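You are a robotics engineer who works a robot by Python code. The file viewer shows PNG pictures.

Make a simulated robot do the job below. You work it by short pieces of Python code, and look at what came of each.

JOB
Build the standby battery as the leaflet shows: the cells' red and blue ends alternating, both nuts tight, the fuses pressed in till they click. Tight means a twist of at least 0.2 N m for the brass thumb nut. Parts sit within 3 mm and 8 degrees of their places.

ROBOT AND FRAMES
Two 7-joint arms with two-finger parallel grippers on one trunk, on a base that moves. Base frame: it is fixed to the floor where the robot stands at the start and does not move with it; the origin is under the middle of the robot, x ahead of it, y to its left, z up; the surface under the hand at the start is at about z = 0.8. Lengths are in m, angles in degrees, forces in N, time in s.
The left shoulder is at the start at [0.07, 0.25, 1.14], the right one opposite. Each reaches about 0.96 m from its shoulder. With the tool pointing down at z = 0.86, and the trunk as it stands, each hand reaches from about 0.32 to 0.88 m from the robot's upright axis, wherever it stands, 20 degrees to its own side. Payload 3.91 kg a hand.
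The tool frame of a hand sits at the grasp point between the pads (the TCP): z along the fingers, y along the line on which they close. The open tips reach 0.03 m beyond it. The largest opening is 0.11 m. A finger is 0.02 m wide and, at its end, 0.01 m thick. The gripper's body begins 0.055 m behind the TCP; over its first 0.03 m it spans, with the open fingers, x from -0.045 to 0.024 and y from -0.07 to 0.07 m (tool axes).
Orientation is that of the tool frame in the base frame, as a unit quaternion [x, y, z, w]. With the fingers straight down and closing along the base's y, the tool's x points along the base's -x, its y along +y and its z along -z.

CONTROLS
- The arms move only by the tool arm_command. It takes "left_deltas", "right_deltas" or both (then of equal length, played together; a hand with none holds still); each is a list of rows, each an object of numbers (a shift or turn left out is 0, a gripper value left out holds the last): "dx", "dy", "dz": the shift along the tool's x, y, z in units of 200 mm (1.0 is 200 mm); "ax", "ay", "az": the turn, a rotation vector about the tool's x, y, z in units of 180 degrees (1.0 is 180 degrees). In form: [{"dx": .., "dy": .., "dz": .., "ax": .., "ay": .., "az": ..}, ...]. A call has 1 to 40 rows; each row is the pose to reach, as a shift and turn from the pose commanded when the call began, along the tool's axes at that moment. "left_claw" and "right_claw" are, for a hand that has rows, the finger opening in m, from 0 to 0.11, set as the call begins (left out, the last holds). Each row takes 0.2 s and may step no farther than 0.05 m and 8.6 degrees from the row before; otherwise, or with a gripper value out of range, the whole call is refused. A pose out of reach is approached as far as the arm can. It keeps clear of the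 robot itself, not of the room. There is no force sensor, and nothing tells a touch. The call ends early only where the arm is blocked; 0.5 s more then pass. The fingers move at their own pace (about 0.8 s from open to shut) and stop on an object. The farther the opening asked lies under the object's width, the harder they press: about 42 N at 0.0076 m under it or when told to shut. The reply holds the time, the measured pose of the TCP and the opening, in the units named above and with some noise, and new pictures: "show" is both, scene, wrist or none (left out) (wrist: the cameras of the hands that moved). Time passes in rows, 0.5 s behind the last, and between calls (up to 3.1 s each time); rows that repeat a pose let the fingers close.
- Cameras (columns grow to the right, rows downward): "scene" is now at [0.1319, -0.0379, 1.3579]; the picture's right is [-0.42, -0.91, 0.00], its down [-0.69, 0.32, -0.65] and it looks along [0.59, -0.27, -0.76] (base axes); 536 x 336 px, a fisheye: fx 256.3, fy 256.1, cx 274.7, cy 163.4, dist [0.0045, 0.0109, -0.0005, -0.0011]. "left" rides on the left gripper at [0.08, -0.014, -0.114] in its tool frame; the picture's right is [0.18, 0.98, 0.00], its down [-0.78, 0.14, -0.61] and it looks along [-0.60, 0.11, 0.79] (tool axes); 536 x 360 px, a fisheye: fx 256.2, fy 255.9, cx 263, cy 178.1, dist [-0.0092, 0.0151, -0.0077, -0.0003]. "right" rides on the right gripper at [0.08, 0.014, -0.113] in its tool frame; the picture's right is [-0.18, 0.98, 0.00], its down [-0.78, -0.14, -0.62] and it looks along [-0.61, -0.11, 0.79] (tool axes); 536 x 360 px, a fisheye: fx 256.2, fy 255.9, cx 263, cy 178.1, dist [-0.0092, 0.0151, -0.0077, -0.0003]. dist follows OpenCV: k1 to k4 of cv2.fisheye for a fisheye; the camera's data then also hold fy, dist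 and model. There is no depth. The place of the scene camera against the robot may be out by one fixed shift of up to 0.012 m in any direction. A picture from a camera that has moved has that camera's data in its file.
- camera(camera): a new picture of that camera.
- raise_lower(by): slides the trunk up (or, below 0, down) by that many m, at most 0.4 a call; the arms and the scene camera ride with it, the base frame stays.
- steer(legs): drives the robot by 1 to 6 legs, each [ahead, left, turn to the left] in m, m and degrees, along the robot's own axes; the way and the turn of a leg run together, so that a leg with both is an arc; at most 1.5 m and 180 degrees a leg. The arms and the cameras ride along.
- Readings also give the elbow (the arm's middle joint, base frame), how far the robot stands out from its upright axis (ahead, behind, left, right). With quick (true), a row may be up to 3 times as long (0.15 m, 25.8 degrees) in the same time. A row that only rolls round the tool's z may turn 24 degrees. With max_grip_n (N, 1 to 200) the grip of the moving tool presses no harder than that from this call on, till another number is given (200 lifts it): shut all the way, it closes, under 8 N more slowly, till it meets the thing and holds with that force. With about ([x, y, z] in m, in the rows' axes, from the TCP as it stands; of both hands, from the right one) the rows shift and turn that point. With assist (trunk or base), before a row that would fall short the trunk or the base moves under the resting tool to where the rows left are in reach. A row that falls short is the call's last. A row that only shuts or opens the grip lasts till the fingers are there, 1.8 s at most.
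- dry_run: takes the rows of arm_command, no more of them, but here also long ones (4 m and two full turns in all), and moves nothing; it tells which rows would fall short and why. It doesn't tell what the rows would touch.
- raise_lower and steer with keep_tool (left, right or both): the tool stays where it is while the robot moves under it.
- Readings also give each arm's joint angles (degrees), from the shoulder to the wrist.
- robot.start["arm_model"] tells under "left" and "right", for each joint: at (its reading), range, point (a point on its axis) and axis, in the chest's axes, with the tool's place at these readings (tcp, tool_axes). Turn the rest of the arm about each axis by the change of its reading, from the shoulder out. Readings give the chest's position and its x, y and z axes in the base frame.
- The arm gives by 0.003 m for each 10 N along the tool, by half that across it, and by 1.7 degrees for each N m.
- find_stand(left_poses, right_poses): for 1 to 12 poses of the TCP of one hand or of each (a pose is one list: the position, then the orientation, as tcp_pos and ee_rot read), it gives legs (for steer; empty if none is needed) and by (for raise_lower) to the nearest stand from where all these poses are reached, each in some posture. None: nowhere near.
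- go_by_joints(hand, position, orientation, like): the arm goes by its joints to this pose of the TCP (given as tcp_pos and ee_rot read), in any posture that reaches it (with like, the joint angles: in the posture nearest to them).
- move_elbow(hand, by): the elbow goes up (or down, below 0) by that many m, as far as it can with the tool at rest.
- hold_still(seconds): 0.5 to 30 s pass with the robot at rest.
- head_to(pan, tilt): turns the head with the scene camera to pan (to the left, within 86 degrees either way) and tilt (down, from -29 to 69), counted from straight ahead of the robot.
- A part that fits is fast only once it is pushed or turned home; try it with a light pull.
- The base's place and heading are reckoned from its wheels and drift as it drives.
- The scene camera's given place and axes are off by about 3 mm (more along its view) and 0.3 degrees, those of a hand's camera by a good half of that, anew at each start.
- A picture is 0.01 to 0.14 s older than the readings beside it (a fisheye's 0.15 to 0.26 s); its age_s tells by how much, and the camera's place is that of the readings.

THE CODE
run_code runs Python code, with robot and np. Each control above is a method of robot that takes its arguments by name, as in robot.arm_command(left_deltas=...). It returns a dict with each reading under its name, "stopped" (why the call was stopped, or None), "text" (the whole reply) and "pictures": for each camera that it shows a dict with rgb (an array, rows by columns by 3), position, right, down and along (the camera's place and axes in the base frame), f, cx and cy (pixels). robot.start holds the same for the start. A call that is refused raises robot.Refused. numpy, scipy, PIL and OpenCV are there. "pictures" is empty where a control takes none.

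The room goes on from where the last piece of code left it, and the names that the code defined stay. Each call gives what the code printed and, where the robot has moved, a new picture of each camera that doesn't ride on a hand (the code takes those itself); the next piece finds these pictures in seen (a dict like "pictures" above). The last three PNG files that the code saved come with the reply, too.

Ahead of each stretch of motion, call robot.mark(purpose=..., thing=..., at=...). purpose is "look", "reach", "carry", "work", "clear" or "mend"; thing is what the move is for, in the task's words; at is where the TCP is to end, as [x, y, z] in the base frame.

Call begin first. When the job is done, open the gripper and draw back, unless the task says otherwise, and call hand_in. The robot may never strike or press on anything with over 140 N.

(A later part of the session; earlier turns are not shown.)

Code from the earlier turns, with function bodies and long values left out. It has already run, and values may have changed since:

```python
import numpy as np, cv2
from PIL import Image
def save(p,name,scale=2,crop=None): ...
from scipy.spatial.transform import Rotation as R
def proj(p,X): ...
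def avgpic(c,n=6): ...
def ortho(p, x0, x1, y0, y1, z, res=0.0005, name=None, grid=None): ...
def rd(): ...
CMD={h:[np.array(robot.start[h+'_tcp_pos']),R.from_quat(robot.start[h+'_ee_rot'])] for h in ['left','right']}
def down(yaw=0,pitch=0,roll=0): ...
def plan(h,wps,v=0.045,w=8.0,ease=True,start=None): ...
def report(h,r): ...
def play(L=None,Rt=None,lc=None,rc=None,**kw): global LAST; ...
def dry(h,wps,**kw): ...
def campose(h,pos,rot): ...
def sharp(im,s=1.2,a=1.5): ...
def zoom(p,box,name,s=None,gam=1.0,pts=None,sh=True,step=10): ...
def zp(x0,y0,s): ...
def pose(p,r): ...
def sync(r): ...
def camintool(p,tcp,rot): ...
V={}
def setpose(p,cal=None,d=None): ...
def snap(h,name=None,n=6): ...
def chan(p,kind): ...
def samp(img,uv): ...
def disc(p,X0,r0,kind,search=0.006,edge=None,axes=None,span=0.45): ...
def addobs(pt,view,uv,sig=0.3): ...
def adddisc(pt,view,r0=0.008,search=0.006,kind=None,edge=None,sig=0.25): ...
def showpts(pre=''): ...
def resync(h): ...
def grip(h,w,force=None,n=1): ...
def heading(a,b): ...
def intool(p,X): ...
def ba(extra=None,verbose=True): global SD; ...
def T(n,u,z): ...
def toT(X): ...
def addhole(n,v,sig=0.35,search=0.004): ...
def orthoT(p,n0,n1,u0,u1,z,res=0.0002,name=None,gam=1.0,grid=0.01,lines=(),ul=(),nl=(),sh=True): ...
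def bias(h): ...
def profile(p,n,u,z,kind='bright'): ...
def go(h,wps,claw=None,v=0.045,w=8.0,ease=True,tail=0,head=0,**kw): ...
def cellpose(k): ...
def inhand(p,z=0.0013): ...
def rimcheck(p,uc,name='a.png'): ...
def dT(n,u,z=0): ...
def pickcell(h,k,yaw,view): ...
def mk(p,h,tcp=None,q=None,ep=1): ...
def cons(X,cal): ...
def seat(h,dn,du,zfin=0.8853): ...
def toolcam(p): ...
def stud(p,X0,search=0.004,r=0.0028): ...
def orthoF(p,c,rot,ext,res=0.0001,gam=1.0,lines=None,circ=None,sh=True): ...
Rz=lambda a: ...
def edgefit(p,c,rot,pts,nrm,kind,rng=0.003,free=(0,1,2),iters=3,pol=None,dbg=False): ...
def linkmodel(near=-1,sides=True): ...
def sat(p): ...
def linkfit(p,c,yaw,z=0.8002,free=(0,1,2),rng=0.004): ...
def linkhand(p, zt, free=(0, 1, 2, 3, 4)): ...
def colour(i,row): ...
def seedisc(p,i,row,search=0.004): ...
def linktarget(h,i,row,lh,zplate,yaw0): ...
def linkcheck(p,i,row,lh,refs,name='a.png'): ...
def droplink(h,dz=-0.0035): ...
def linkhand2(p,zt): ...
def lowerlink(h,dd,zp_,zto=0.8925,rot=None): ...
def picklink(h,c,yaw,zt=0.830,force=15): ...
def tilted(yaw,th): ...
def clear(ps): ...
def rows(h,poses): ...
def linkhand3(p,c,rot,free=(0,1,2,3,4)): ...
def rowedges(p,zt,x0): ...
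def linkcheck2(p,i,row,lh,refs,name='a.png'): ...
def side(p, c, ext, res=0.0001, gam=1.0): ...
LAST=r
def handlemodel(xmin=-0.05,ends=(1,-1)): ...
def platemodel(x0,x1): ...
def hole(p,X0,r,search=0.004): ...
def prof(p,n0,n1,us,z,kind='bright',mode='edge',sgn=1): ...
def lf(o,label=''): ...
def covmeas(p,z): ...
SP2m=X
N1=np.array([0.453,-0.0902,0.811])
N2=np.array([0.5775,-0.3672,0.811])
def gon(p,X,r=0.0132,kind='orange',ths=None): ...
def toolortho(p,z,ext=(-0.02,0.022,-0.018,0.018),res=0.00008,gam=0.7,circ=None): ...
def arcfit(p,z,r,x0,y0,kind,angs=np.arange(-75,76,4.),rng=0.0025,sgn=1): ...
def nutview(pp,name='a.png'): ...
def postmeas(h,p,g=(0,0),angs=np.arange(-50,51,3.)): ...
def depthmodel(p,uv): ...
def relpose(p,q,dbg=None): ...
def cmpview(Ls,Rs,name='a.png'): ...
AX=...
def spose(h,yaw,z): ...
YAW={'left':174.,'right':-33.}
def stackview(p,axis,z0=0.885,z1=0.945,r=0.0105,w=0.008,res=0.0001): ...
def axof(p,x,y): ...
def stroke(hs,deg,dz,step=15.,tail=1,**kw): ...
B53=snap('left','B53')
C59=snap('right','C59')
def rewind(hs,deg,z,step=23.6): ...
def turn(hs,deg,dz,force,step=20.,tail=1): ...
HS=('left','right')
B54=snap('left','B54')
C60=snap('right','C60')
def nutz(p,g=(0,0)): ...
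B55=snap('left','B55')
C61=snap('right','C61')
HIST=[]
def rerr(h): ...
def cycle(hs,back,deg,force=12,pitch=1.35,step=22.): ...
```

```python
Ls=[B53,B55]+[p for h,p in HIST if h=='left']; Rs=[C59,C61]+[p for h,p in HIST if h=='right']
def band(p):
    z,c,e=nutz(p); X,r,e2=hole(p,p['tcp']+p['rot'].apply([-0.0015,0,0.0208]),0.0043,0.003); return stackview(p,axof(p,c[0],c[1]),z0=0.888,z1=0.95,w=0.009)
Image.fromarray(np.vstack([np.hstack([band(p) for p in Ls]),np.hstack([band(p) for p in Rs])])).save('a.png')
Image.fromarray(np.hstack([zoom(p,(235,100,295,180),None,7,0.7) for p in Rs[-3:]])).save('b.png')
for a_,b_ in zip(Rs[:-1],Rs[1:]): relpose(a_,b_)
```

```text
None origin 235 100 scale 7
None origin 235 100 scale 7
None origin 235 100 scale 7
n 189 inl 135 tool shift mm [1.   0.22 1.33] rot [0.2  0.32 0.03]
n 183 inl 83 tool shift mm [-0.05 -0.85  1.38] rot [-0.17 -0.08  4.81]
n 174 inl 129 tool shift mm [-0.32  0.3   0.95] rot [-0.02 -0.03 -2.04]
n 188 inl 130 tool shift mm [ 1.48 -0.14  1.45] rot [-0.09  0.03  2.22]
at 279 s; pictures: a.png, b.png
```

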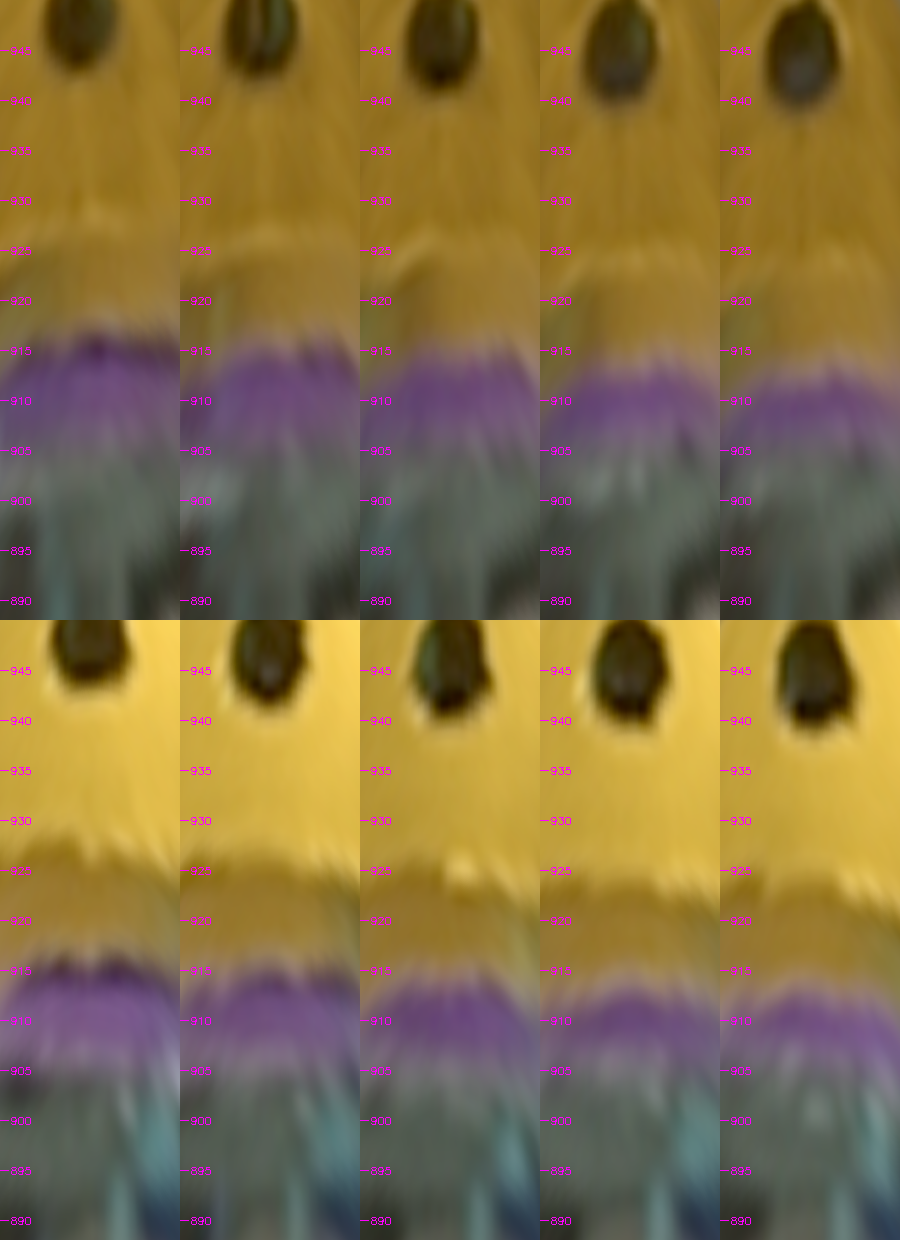

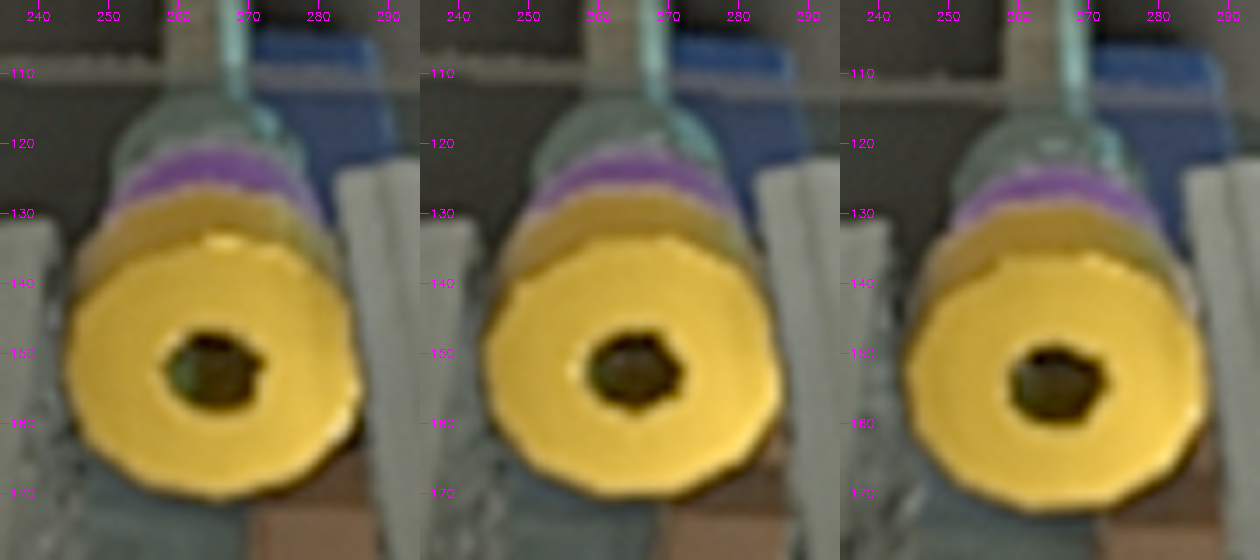

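```python
def cycle(hs,back,deg,force=12,pitch=1.25,step=22.):
    rewind(hs,back,{h:CMD[h][0][2] for h in hs})
    turn(hs,deg,pitch*1e-3*deg/360,force,step=step,tail=2)
    out={}
    for h in hs:
        p=snap(h); HIST.append((h,p)); out[h]=(nutz(p),round(rerr(h),2))
    print(out); return out
for i in range(2):
    robot.mark(purpose='work',thing='brass thumb nuts',at=[0.5767,-0.1742,float(CMD['right'][0][2]-0.0011)])
    o=cycle(HS,330,330)
    if any(abs(v[1])>0.6 or v[0][0]<926.0 for v in o.values()): break
Ls=[B53,B55]+[p for h,p in HIST if h=='left']; Rs=[C59,C61]+[p for h,p in HIST if h=='right']
Image.fromarray(np.vstack([np.hstack([band(p) for p in Ls]),np.hstack([band(p) for p in Rs])])).save('a.png')
cmpview(Ls[-3:],Rs[-3:],'b.png')
```

```text
left t 282.7 pos [0.6347 0.1562 0.9467] err mm [ 0.2 -0.6  1.3] rot err [-0.16  0.    0.19] w 0.0356 J [64.2, 59.6, -73.9, 125.3, -104.4, 92.0, 163.1] 
right t 282.7 pos [ 0.576  -0.1752  0.9456] err mm [-0.7 -1.  -0.2] rot err [-0.22  0.14  0.42] w 0.0359 J [85.4, 31.0, -98.2, 118.3, -98.7, 82.7, -164.6] 
left t 287.2 pos [0.6347 0.156  0.9465] err mm [ 0.2 -0.8  2.3] rot err [-0.14  0.22  0.33] w 0.0245 J [77.8, 60.6, -89.7, 125.3, -100.9, 85.1, -165.3] 
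right t 287.2 pos [ 0.5757 -0.1749  0.9454] err mm [-1.  -0.7  0.8] rot err [0.   0.   0.11] w 0.0263 J [66.7, 30.5, -77.3, 118.5, -107.7, 99.6, 161.8] 
{'left': ((np.float64(928.81), array([-0.81,  1.31]), np.float64(0.17)), np.float64(0.33)), 'right': ((np.float64(928.35), array([-1.42, -0.15]), np.float64(0.16)), np.float64(0.11))}
left t 290.9 pos [0.6352 0.1563 0.9465] err mm [ 0.7 -0.5  2.3] rot err [-0.24  0.08  0.19] w 0.0355 J [65.1, 59.9, -74.4, 125.5, -103.5, 91.7, 163.1] 
right t 290.9 pos [ 0.5765 -0.1743  0.9456] err mm [-0.2 -0.1  1. ] rot err [-0.18  0.29  0.52] w 0.0361 J [86.5, 30.9, -98.8, 118.4, -97.6, 82.2, -164.6] 
left t 295.4 pos [0.6328 0.1557 0.9432] err mm [-1.7 -1.1  0.1] rot err [-0.39  0.23 -0.02] w 0.0245 J [78.8, 60.5, -90.9, 125.2, -100.6, 84.3, -165.4] 
right t 295.4 pos [ 0.5745 -0.1749  0.9436] err mm [-2.2 -0.7  0.1] rot err [ 0.08  0.08 -0.06] w 0.0263 J [66.8, 30.6, -77.6, 118.5, -107.6, 99.3, 161.9] 
{'left': ((np.float64(928.16), array([1.25, 1.41]), np.float64(0.11)), np.float64(-0.02)), 'right': ((np.float64(928.31), array([-1.55, -0.06]), np.float64(0.17)), np.float64(-0.06))}
at 295 s; pictures: scene, a.png, b.png
```

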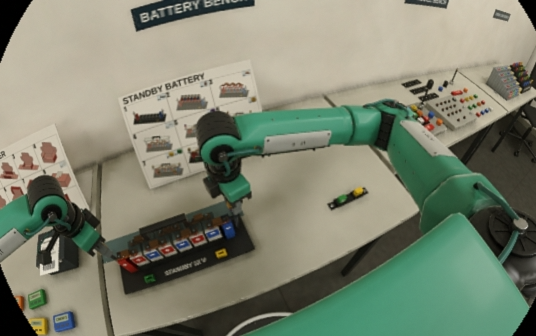

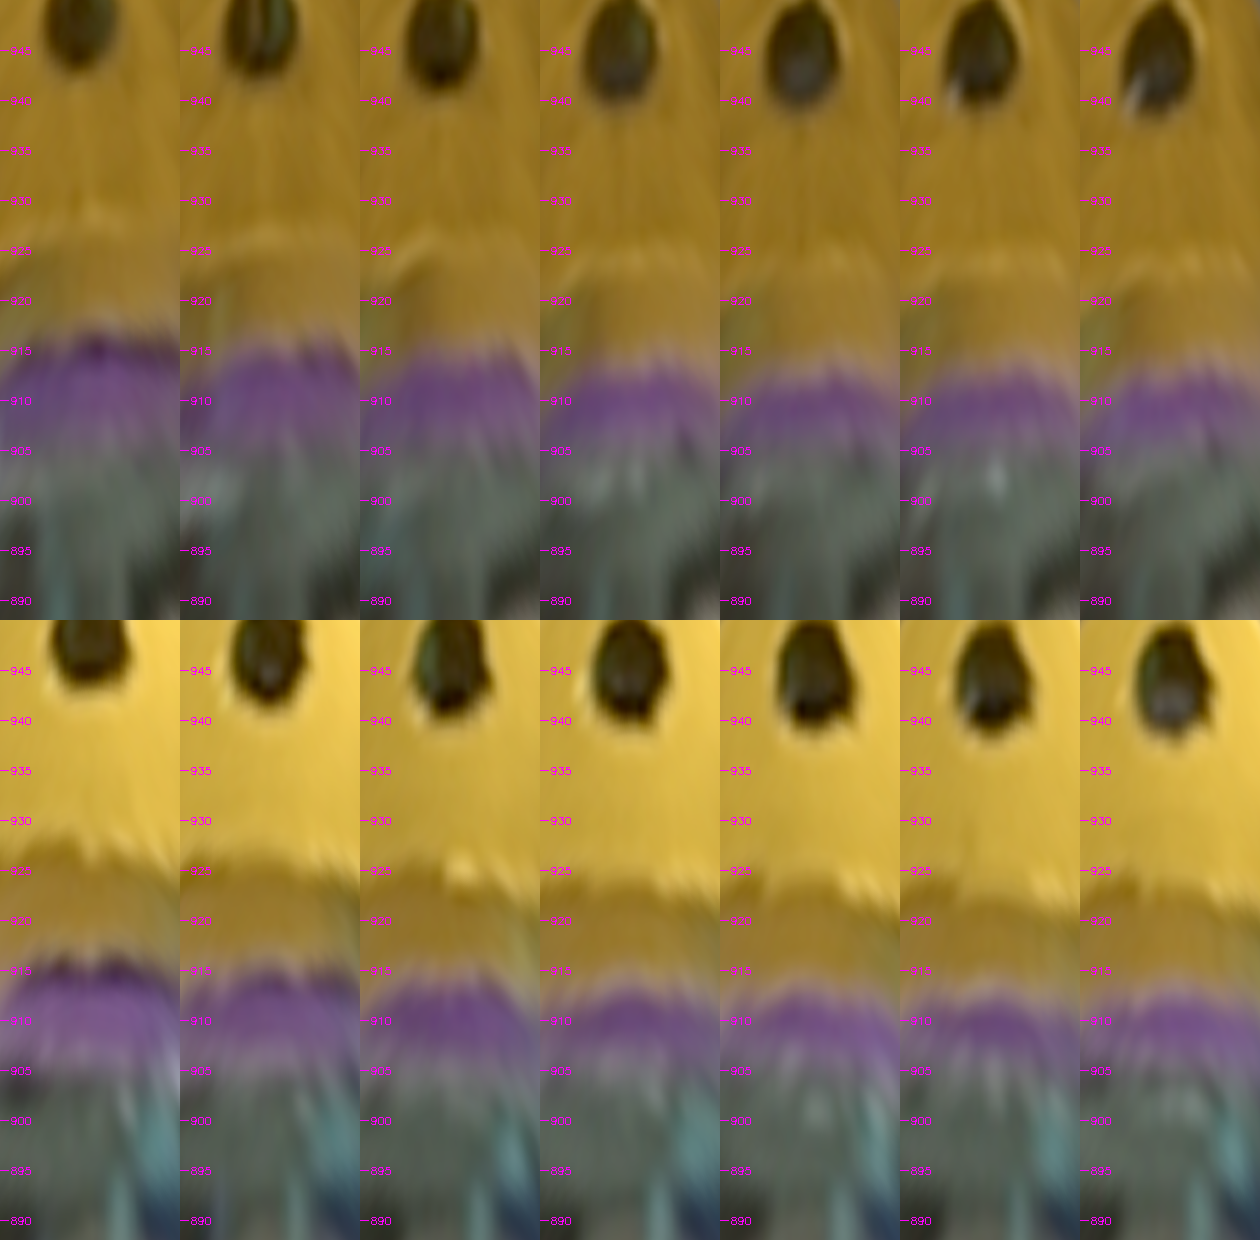

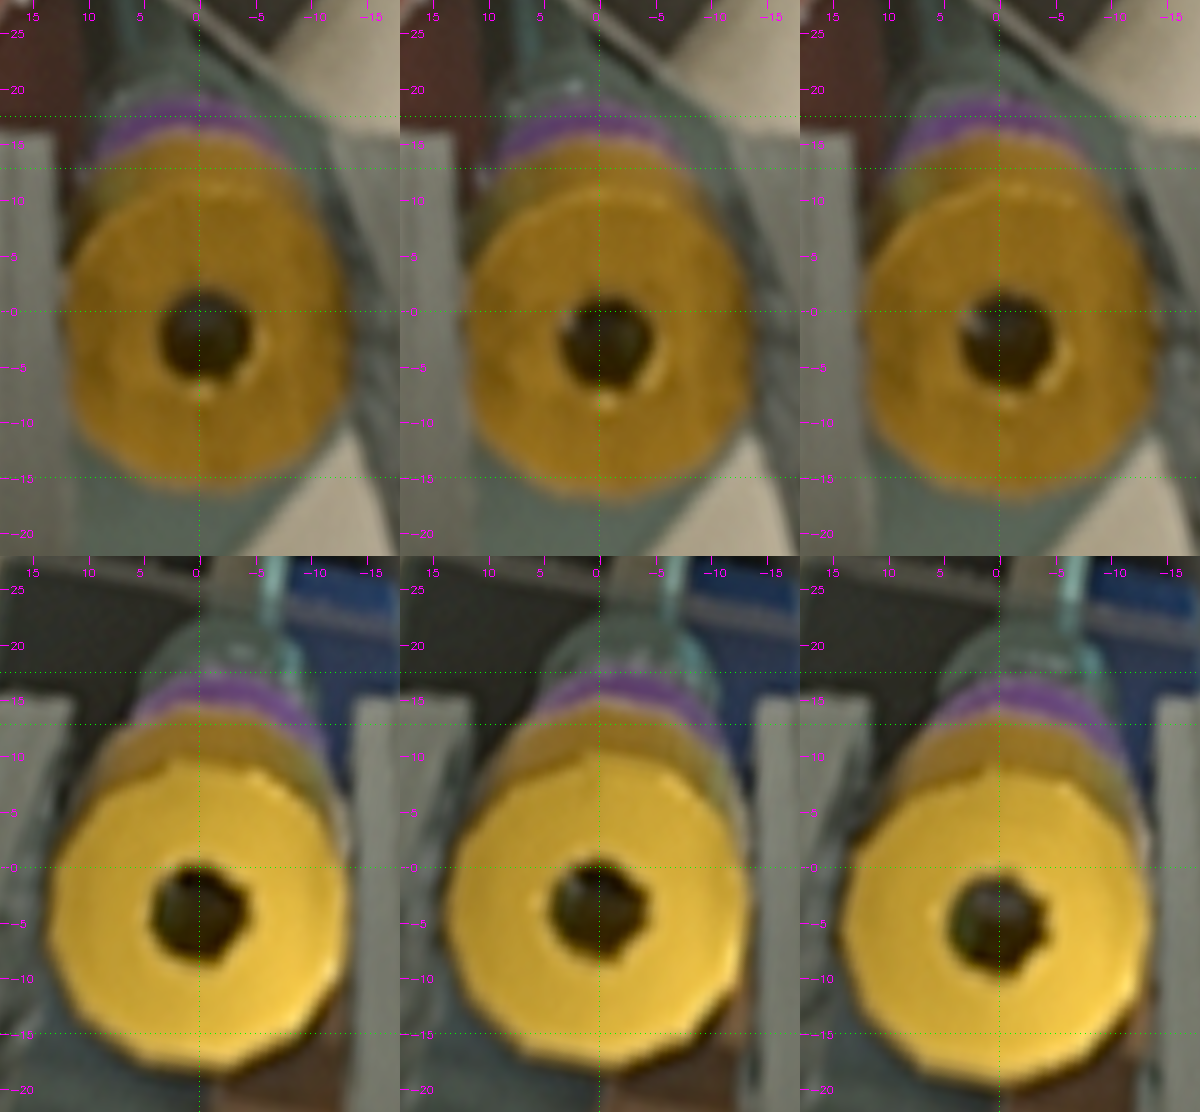

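```python
def phase(p):
    X,r,e=hole(p,p['tcp']+p['rot'].apply([-0.0025,0,0.0208]),0.0043,0.003)
    xd=p['rot'].apply([1,0,0]); hd=np.degrees(np.arctan2(xd[1],xd[0]))
    ths=hd+np.arange(100,262,2.)
    img=chan(p,'orange'); g=gon(p,X,0.0133,ths=ths)
    return round(g[0],1),round((g[0]-hd+15)%30-15,1),round(g[3]*1e3,2)
for ps in (Ls,Rs): print([phase(p) for p in ps])
S=snap('scene','S_n4',n=16)
Image.fromarray(np.hstack([side(V[k],T(0,u,0.91),(-0.04,0.055,-0.03,0.03),res=0.00015,gam=0.7) for u,k in ((0.1685,'S_n2'),(0.1685,'S_n4'),(-0.1675,'S_n1'),(-0.1675,'S_n4'))])).save('b.png')
ims=[]
for k,N in (('C6',N2),('C6',N1),('C5',N2),('C7',N1),('C48',N1)):
    ims.append(side(V[k],[N[0],N[1],0.7988],(-0.025,0.04,-0.022,0.022),res=0.00012,gam=0.7))
Image.fromarray(np.hstack(ims)).save('a.png')
ims=[]
for k,N in (('C6',SP2m),('C5',SP2m),('C43',SP2m),('C49',SP2m)):
    ims.append(side(V[k],[N[0],N[1],0.7988],(-0.025,0.04,-0.022,0.022),res=0.00012,gam=0.7))
Image.fromarray(np.hstack(ims)).save('c.png')
```

```text
[(np.float64(5.3), np.float64(1.3), np.float64(0.1)), (np.float64(16.7), np.float64(12.4), np.float64(0.09)), (np.float64(16.8), np.float64(-12.1), np.float64(0.1)), (np.float64(21.1), np.float64(-8.0), np.float64(0.1)), (np.float64(21.2), np.float64(-7.8), np.float64(0.06)), (np.float64(21.8), np.float64(-7.5), np.float64(0.08)), (np.float64(19.4), np.float64(-9.5), np.float64(0.07))]
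[(np.float64(15.1), np.float64(8.1), np.float64(0.09)), (np.float64(27.3), np.float64(-9.7), np.float64(0.07)), (np.float64(11.9), np.float64(10.2), np.float64(0.06)), (np.float64(23.5), np.float64(-8.1), np.float64(0.06)), (np.float64(25.9), np.float64(-6.1), np.float64(0.07)), (np.float64(21.4), np.float64(-10.7), np.float64(0.07)), (np.float64(20.2), np.float64(-11.7), np.float64(0.07))]
at 295 s; pictures: b.png, a.png, c.png
```

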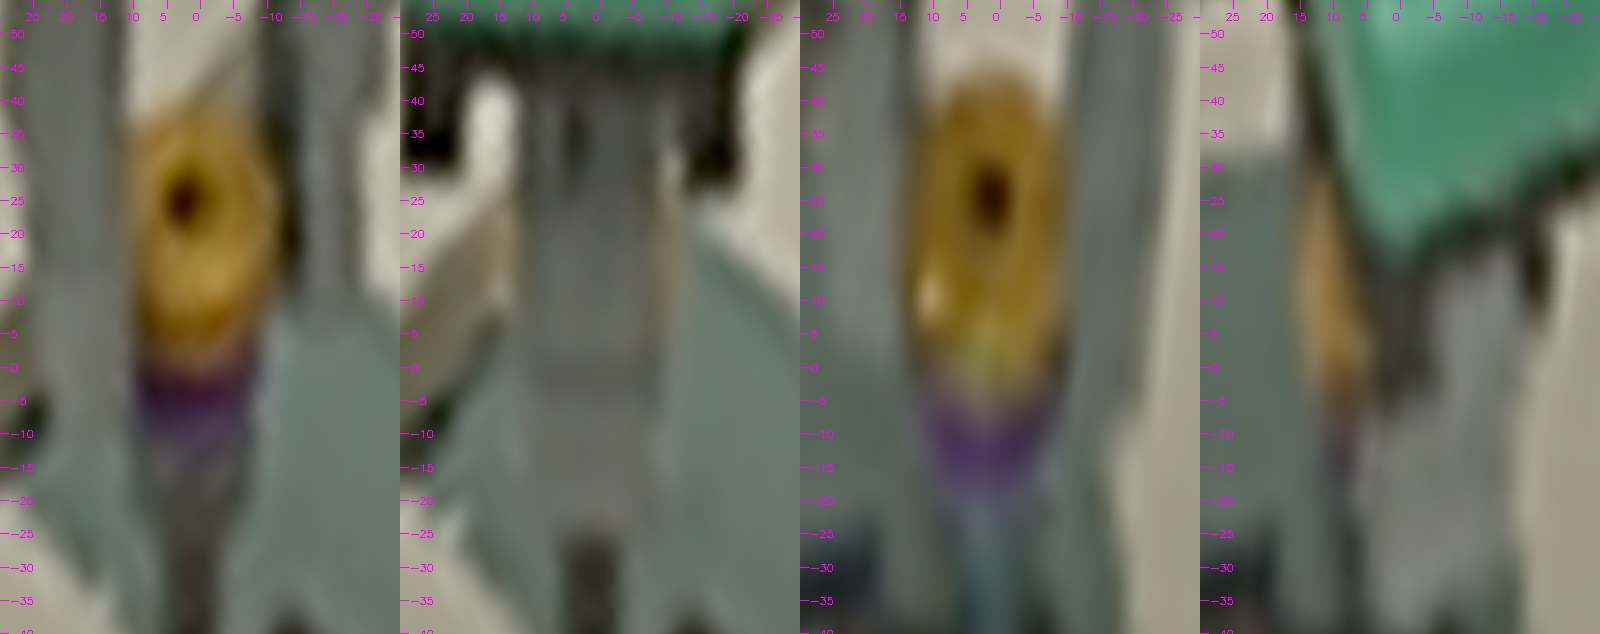

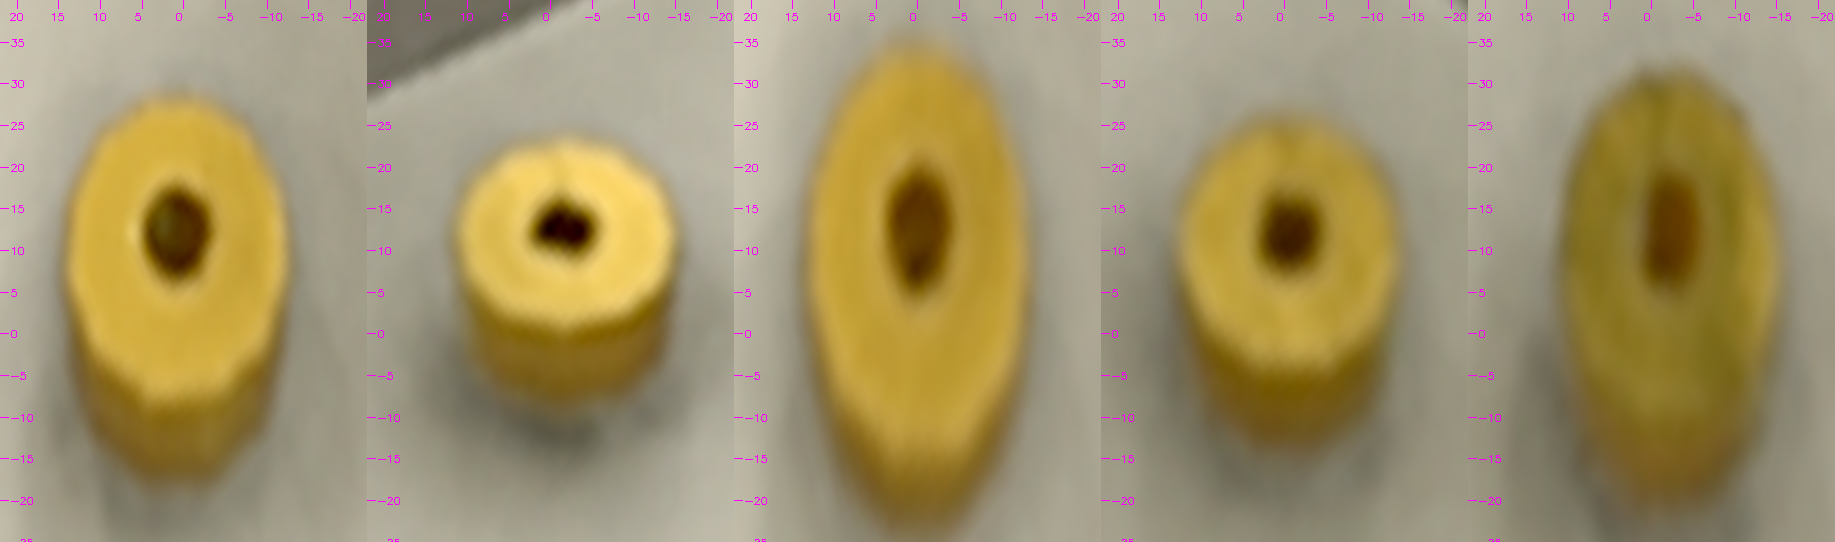

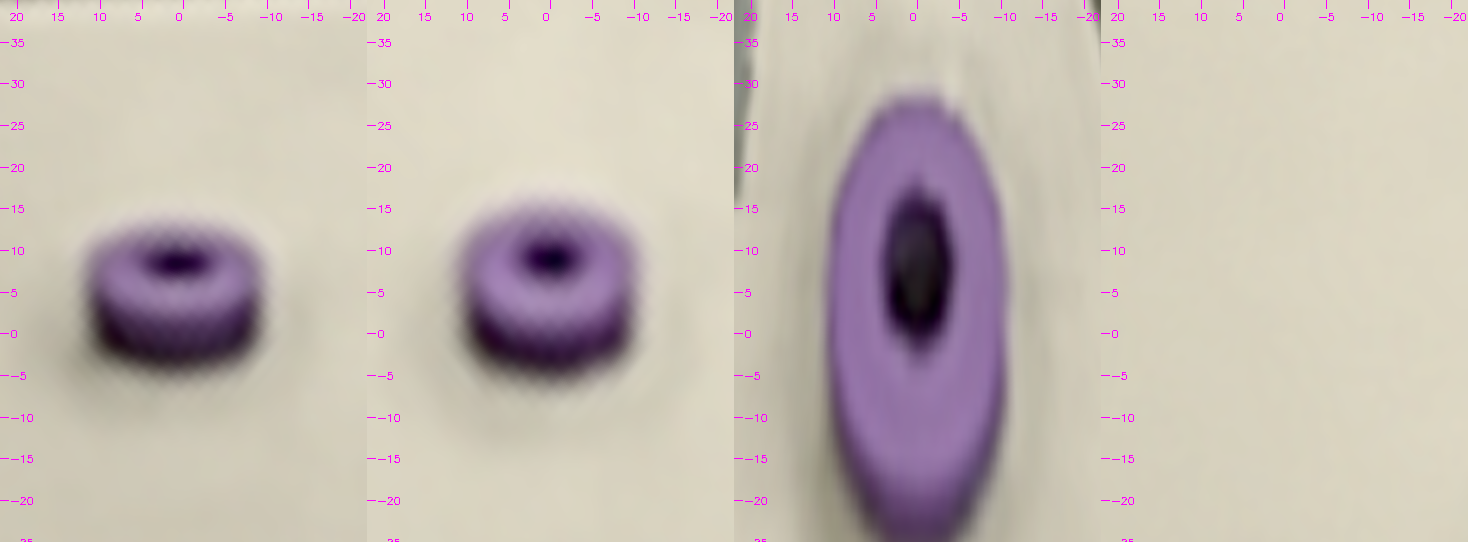

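```python
robot.mark(purpose='work',thing='brass thumb nuts',at=[0.5767,-0.1742,0.9445])
rewind(HS,140,{'left':0.9445,'right':0.9445})
play(L=[tuple(CMD['left'])],Rt=[tuple(CMD['right'])],lc=0.0,rc=0.0,max_grip_n=28)
B60=snap('left','B60'); C70=snap('right','C70')
print('before',phase(B60),phase(C70),nutz(B60),nutz(C70),rerr('left'),rerr('right'))
stroke(HS,20,0.0,step=5,tail=2)
B61=snap('left','B61'); C71=snap('right','C71')
print('after',phase(B61),phase(C71),nutz(B61),nutz(C71),rerr('left'),rerr('right'))
cmpview((B60,B61),(C70,C71))
```

```text
left t 297.8 pos [0.6327 0.1579 0.9439] err mm [-1.8  1.1 -0.6] rot err [-0.13  0.34  0.13] w 0.0356 J [73.6, 60.6, -84.8, 125.3, -101.6, 87.1, -26.1] 
right t 297.8 pos [ 0.5759 -0.1747  0.9456] err mm [-0.8 -0.5  1.1] rot err [-0.15  0.31  0.36] w 0.0362 J [76.6, 31.5, -88.2, 118.4, -102.5, 91.0, 24.0] 
left t 298.7 pos [0.6324 0.1577 0.944 ] err mm [-2.1  0.9 -0.5] rot err [ 0.19  0.31 -0.12] w 0.025 J [73.7, 60.3, -84.9, 125.2, -101.8, 87.4, -26.0] 
right t 298.7 pos [ 0.5737 -0.1743  0.9456] err mm [-3.  -0.1  1.1] rot err [0.1  0.05 0.21] w 0.0261 J [76.4, 31.6, -88.2, 118.4, -102.8, 90.8, 24.0] 
before (np.float64(13.7), np.float64(-5.2), np.float64(0.12)) (np.float64(18.6), np.float64(-3.6), np.float64(0.06)) (np.float64(928.71), array([ 0.82, -0.87]), np.float64(0.14)) (np.float64(929.02), array([-0.77, -0.46]), np.float64(0.19)) -0.12275001711582427 0.20764991092520668
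left t 300.2 pos [0.6327 0.1579 0.9441] err mm [-1.8  1.1 -0.4] rot err [-0.33  0.34  0.49] w 0.0256 J [73.9, 60.6, -85.1, 125.2, -101.6, 86.9, -45.6] 
right t 300.2 pos [ 0.5765 -0.1743  0.9453] err mm [-0.2 -0.1  0.8] rot err [-0.27  0.52 -0.2 ] w 0.0248 J [75.0, 31.3, -86.6, 118.1, -103.2, 92.3, 44.1] 
after (np.float64(19.0), np.float64(-10.5), np.float64(0.12)) (np.float64(19.8), np.float64(-12.0), np.float64(0.07)) (np.float64(928.2), array([ 0.65, -0.14]), np.float64(0.12)) (np.float64(928.83), array([-1.06, -0.53]), np.float64(0.2)) 0.4897598170295987 -0.20362406666269373
at 300 s; pictures: scene, a.png
```

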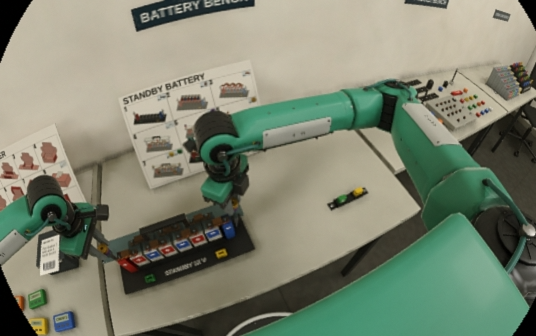

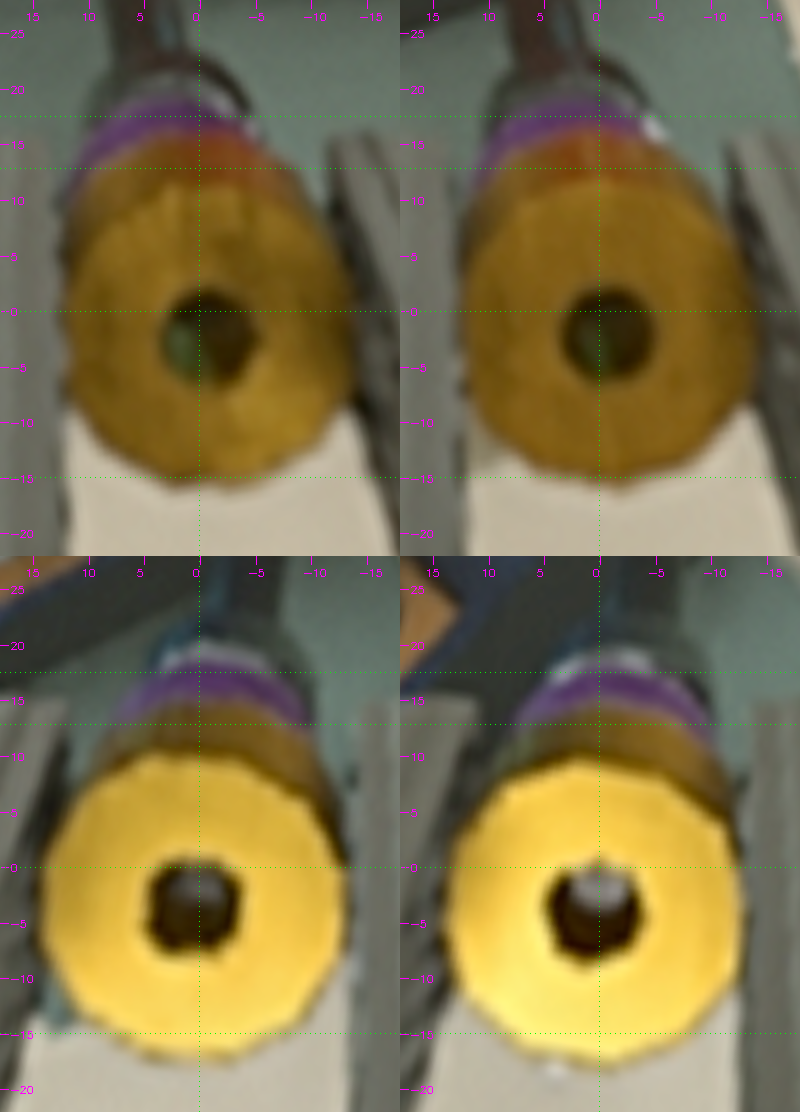

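```python
play(L=[tuple(CMD['left'])],Rt=[tuple(CMD['right'])],lc=0.0,rc=0.0,max_grip_n=200)
B62=snap('left','B62'); C72=snap('right','C72')
print('before',phase(B62),phase(C72),rerr('left'),rerr('right'))
relpose(B61,B62); relpose(C71,C72)
stroke(HS,24,0.0,step=4,tail=2)
B63=snap('left','B63'); C73=snap('right','C73')
print('after',phase(B63),phase(C73),nutz(B63),nutz(C73),rerr('left'),rerr('right'))
cmpview((B61,B62,B63),(C71,C72,C73))
```

```text
left t 300.7 pos [0.6327 0.1579 0.9441] err mm [-1.8  1.1 -0.4] rot err [-0.27  0.24  0.33] w 0.0255 J [73.9, 60.6, -85.1, 125.2, -101.5, 86.8, -45.7] 
right t 300.7 pos [ 0.5764 -0.1744  0.9453] err mm [-0.3 -0.2  0.8] rot err [ 0.19  0.17 -0.42] w 0.0242 J [74.9, 31.5, -86.5, 118.3, -103.3, 92.0, 44.2] 
before (np.float64(21.3), np.float64(-8.0), np.float64(0.1)) (np.float64(21.3), np.float64(-10.3), np.float64(0.07)) 0.33342930267027887 -0.42410518417383486
n 86 inl 28 tool shift mm [ 0.03 -0.08 -0.02] rot [-0.06 -0.01  0.03]
n 74 inl 35 tool shift mm [-0.42  0.35 -0.17] rot [0.18 0.31 0.14]
left t 302.4 pos [0.6325 0.1574 0.944 ] err mm [-2.   0.6 -0.5] rot err [-0.1   0.33  0.38] w 0.0253 J [74.3, 60.4, -85.8, 125.2, -101.6, 86.8, -69.6] 
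right t 302.4 pos [ 0.5768 -0.1744  0.9454] err mm [ 0.1 -0.2  0.9] rot err [-0.13  0.22  0.95] w 0.0245 J [73.8, 31.3, -85.4, 118.3, -104.1, 93.1, 66.8] 
after (np.float64(21.3), np.float64(-14.1), np.float64(0.11)) (np.float64(8.6), np.float64(-0.3), np.float64(0.05)) (np.float64(927.91), array([0.11, 0.34]), np.float64(0.13)) (np.float64(928.9), array([-1.44, -0.55]), np.float64(0.12)) 0.3846006318730211 0.9468113408379989
at 302 s; pictures: scene, a.png
```

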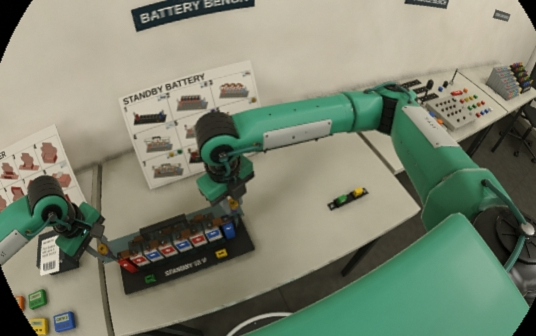

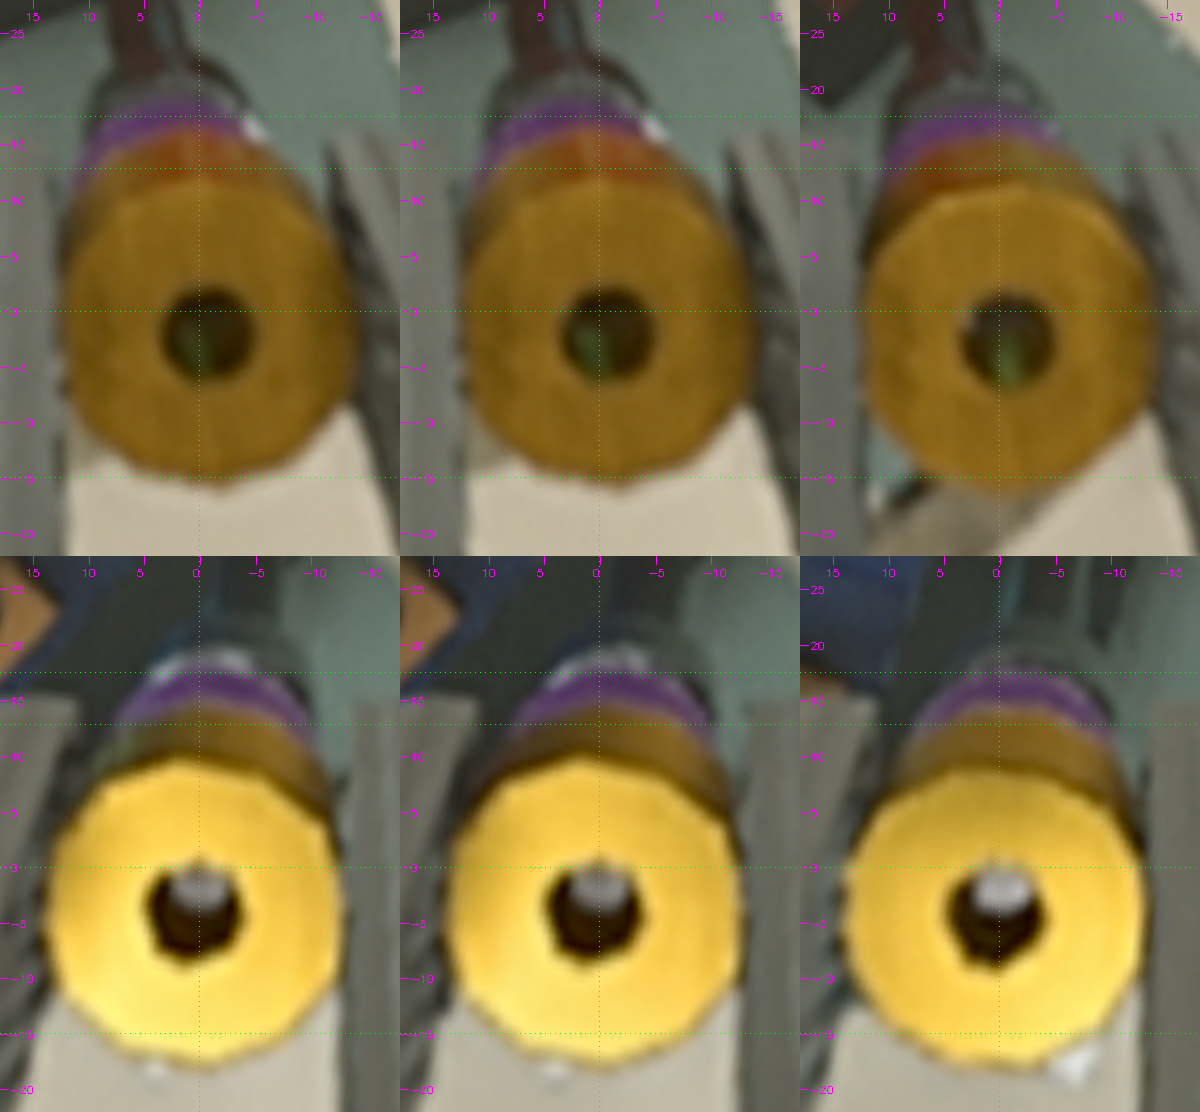

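```python
robot.mark(purpose='work',thing='brass thumb nut on the red post',at=[float(x) for x in CMD['left'][0]])
grip('left',0.0,force=200)
B64=snap('left','B64'); print('before',phase(B64),rerr('left'))
stroke(('left',),26,0.0,step=4,tail=2)
B65=snap('left','B65'); print('after',phase(B65),nutz(B65),rerr('left'))
cmpview((B63,B64,B65),())
```

```text
left t 302.7 pos [0.6325 0.1574 0.944 ] err mm [-2.   0.6 -0.5] rot err [-0.1   0.33  0.38] w 0.0253 J [74.3, 60.4, -85.8, 125.2, -101.6, 86.8, -69.6] 
before (np.float64(16.7), np.float64(11.3), np.float64(0.08)) 0.3846006318730211
left t 304.6 pos [0.6331 0.1576 0.944 ] err mm [-1.4  0.8 -0.5] rot err [-0.35  0.09  0.98] w 0.0249 J [76.0, 60.8, -87.7, 125.3, -101.3, 85.4, -94.9] 
after (np.float64(6.0), np.float64(-4.0), np.float64(0.12)) (np.float64(927.65), array([0.75, 0.55]), np.float64(0.14)) 0.984159050267603
at 305 s; pictures: scene, a.png
```

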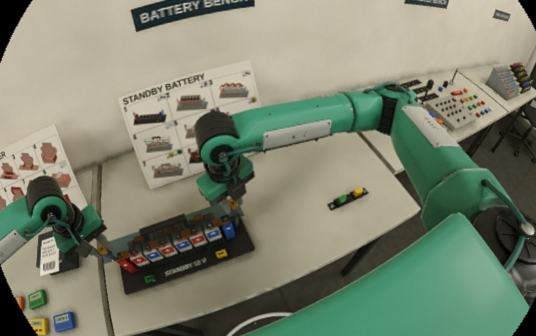

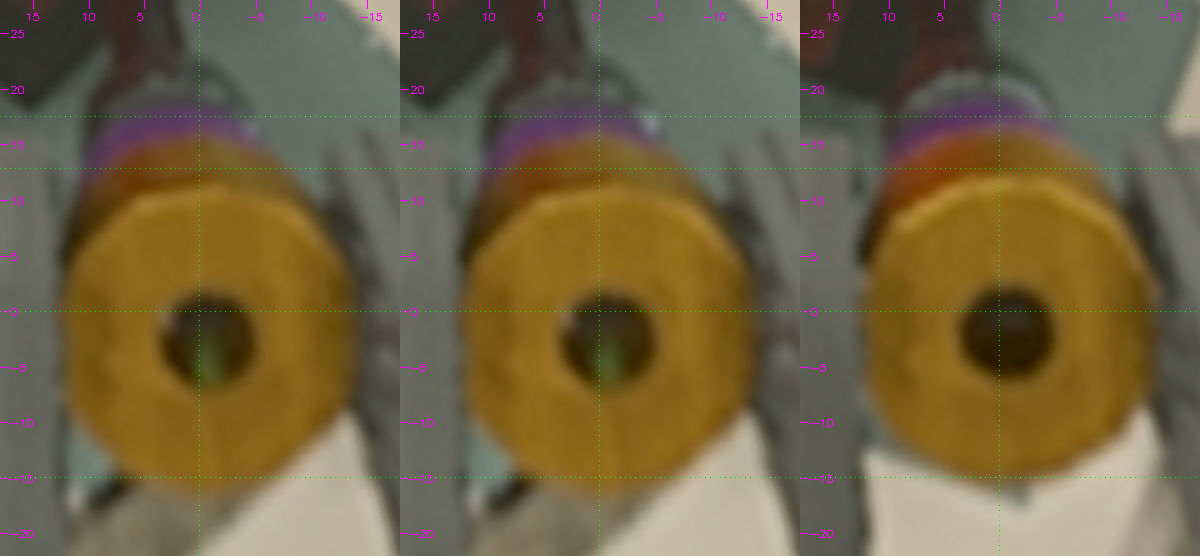

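```python
C74=snap('right','C74')
robot.mark(purpose='clear',thing='brass thumb nuts',at=[float(x) for x in CMD['right'][0]])
play(L=[tuple(CMD['left'])]*3,Rt=[tuple(CMD['right'])]*3,lc=0.04,rc=0.04)
B66=snap('left','B66'); C75=snap('right','C75')
relpose(B65,B66); relpose(C74,C75)
print(phase(B66),phase(C75),nutz(B66),nutz(C75),rerr('left'),rerr('right'),YAW)
cmpview((B65,B66),(C74,C75))
save(B66,'b.png',2); save(C75,'c.png',2)
```

```text
left t 305.6 pos [0.6328 0.158  0.944 ] err mm [-1.7  1.2 -0.5] rot err [-0.47  0.19 -0.05] w 0.0399 J [76.0, 60.8, -87.8, 125.3, -101.2, 85.4, -96.0] 
right t 305.6 pos [ 0.5768 -0.1743  0.9449] err mm [ 0.1 -0.1  0.4] rot err [-0.14  0.33  0.02] w 0.0395 J [73.7, 31.3, -85.3, 118.2, -104.0, 93.2, 67.7] 
n 260 inl 166 tool shift mm [0.65 0.62 0.24] rot [-0.01 -0.07  1.11]
n 95 inl 67 tool shift mm [-0.05  0.07  0.79] rot [-0.08 -0.04  0.49]
(np.float64(10.9), np.float64(2.0), np.float64(0.08)) (np.float64(8.2), np.float64(0.2), np.float64(0.07)) (np.float64(927.79), array([0.54, 0.23]), np.float64(0.19)) (np.float64(928.72), array([-1.66, -0.57]), np.float64(0.14)) -0.05318672673426535 0.024342228868275882 {'left': 9.0, 'right': -172.0}
at 306 s; pictures: scene, a.png, b.png, c.png
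```

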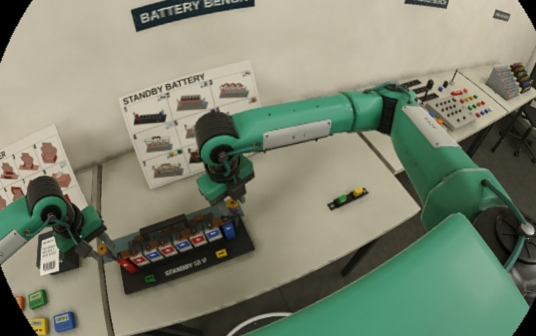

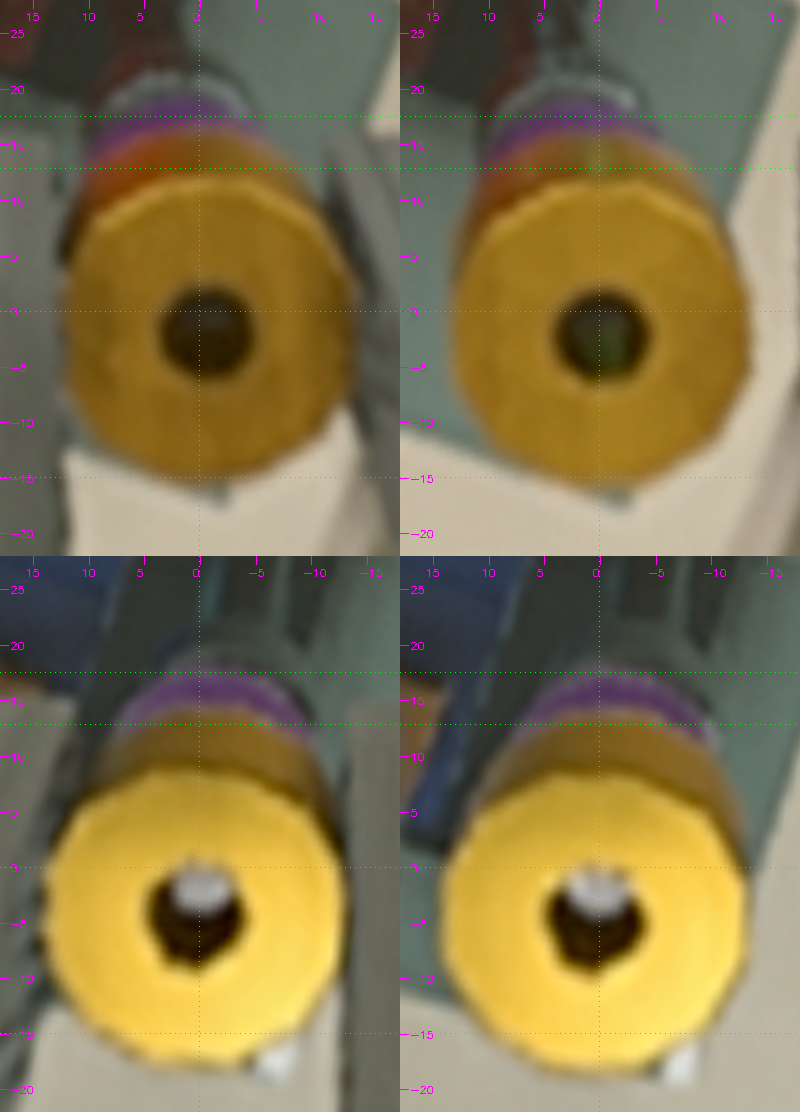

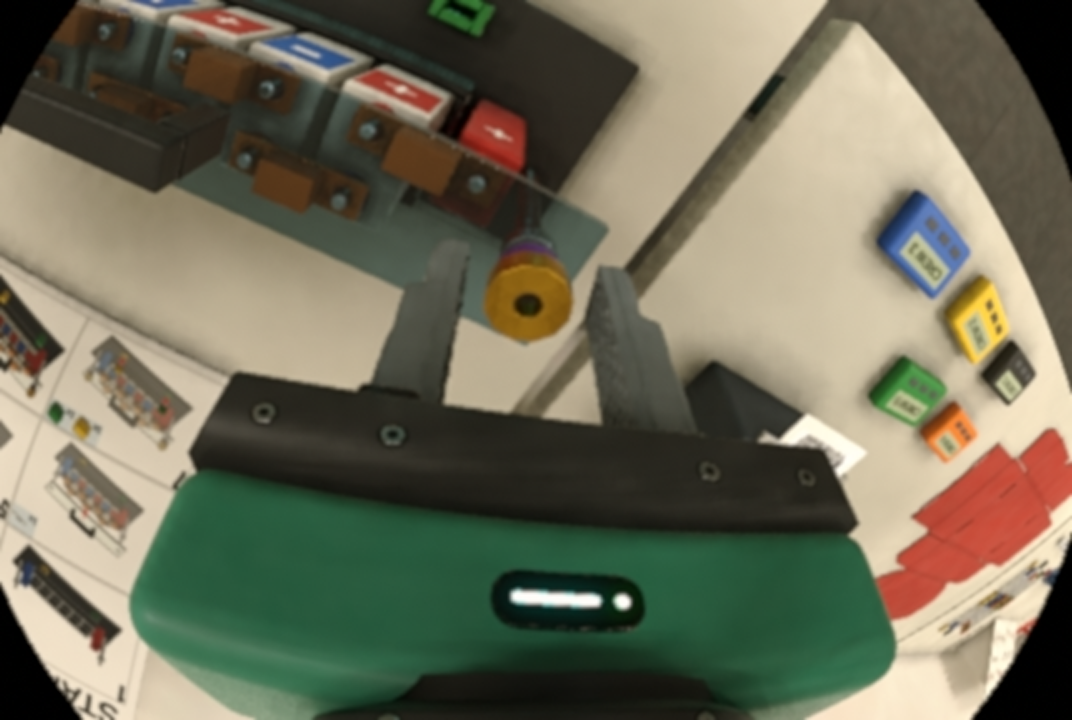

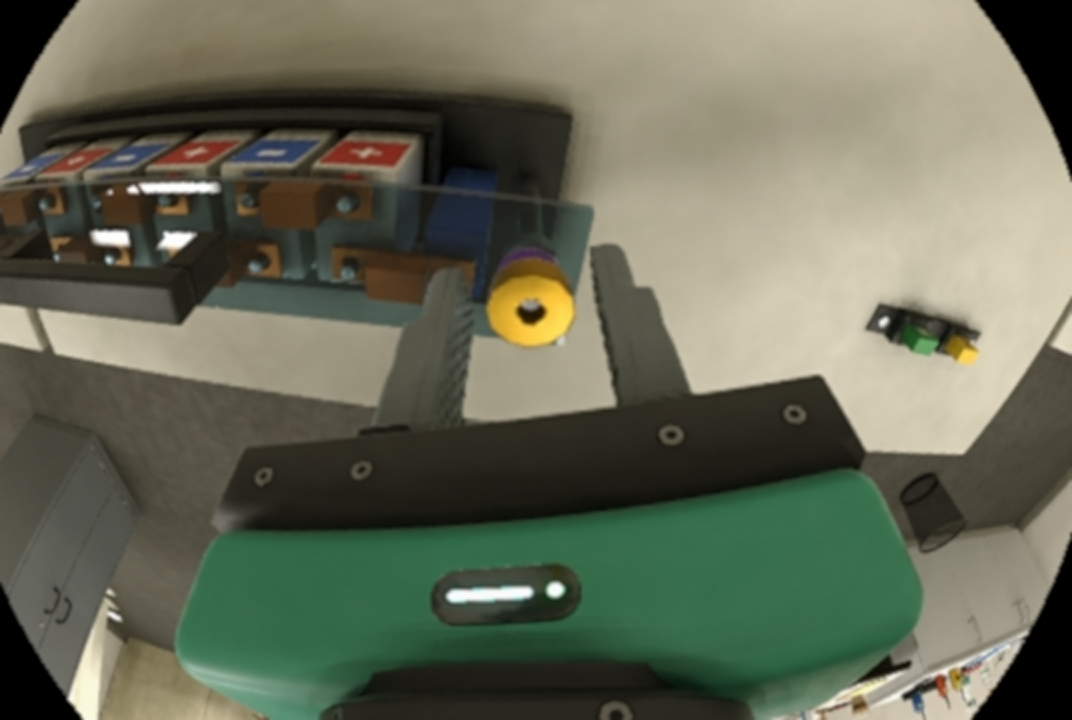

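```python
FG=np.array([0.473,-0.456,0.822]); FY=np.array([0.464,-0.519,0.822])
def crop(p,X,half,s,gam=0.8):
    uv=proj(p,X); x0=int(np.clip(uv[0]-half,0,p['rgb'].shape[1]-2*half)); y0=int(np.clip(uv[1]-half,0,p['rgb'].shape[0]-2*half))
    im=(255*(sharp(p['rgb'],1.2,0.8)[y0:y0+2*half,x0:x0+2*half]/255.)**gam).astype(np.uint8)
    return cv2.resize(im,(s,s),interpolation=cv2.INTER_CUBIC)
L_=[]
for k,p in V.items():
    if p['rgb'].shape[0]!=360: continue
    for nm,X in (('G',FG),('Y',FY)):
        uv=proj(p,X); d=np.linalg.norm(X-p['position'])
        if 15<uv[0]<521 and 10<uv[1]<215 and d<0.33: L_.append((d,k,nm,X)); print(k,nm,np.round(uv),round(d,3),np.round(toT(p['position'])-toT(X),3))
L_.sort(key=lambda x:x[0]); ims=[]
for d,k,nm,X in L_[:15]:
    im=crop(V[k],X,int(0.03/d*256),330); cv2.putText(im,k+nm,(5,15),0,0.5,(255,0,255),1); ims.append(im)
while len(ims)%5: ims.append(ims[0]*0)
Image.fromarray(np.vstack([np.hstack(ims[i:i+5]) for i in range(0,len(ims),5)])).save('a.png')
```

```text
C1 G [255. 192.] 0.304 [-0.059  0.192  0.228]
C6 G [436. 203.] 0.304 [0.092 0.237 0.168]
C14 G [91. 24.] 0.283 [ 0.007 -0.165  0.229]
C14 Y [148.  13.] 0.251 [ 0.005 -0.102  0.229]
C15 G [52. 38.] 0.236 [ 0.008 -0.164  0.169]
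C15 Y [115.  22.] 0.197 [ 0.006 -0.101  0.169]
C43 Y [179.  52.] 0.17 [0.056 0.015 0.16 ]
C44 Y [160.  72.] 0.137 [0.056 0.019 0.123]
C45 Y [159.  71.] 0.137 [0.057 0.018 0.124]
C49 G [ 90. 101.] 0.211 [0.01  0.139 0.159]
C49 Y [ 55. 139.] 0.257 [0.008 0.202 0.159]
C50 G [59. 70.] 0.172 [0.006 0.12  0.123]
C51 G [59. 70.] 0.172 [0.006 0.12  0.123]
at 306 s; pictures: a.png
```

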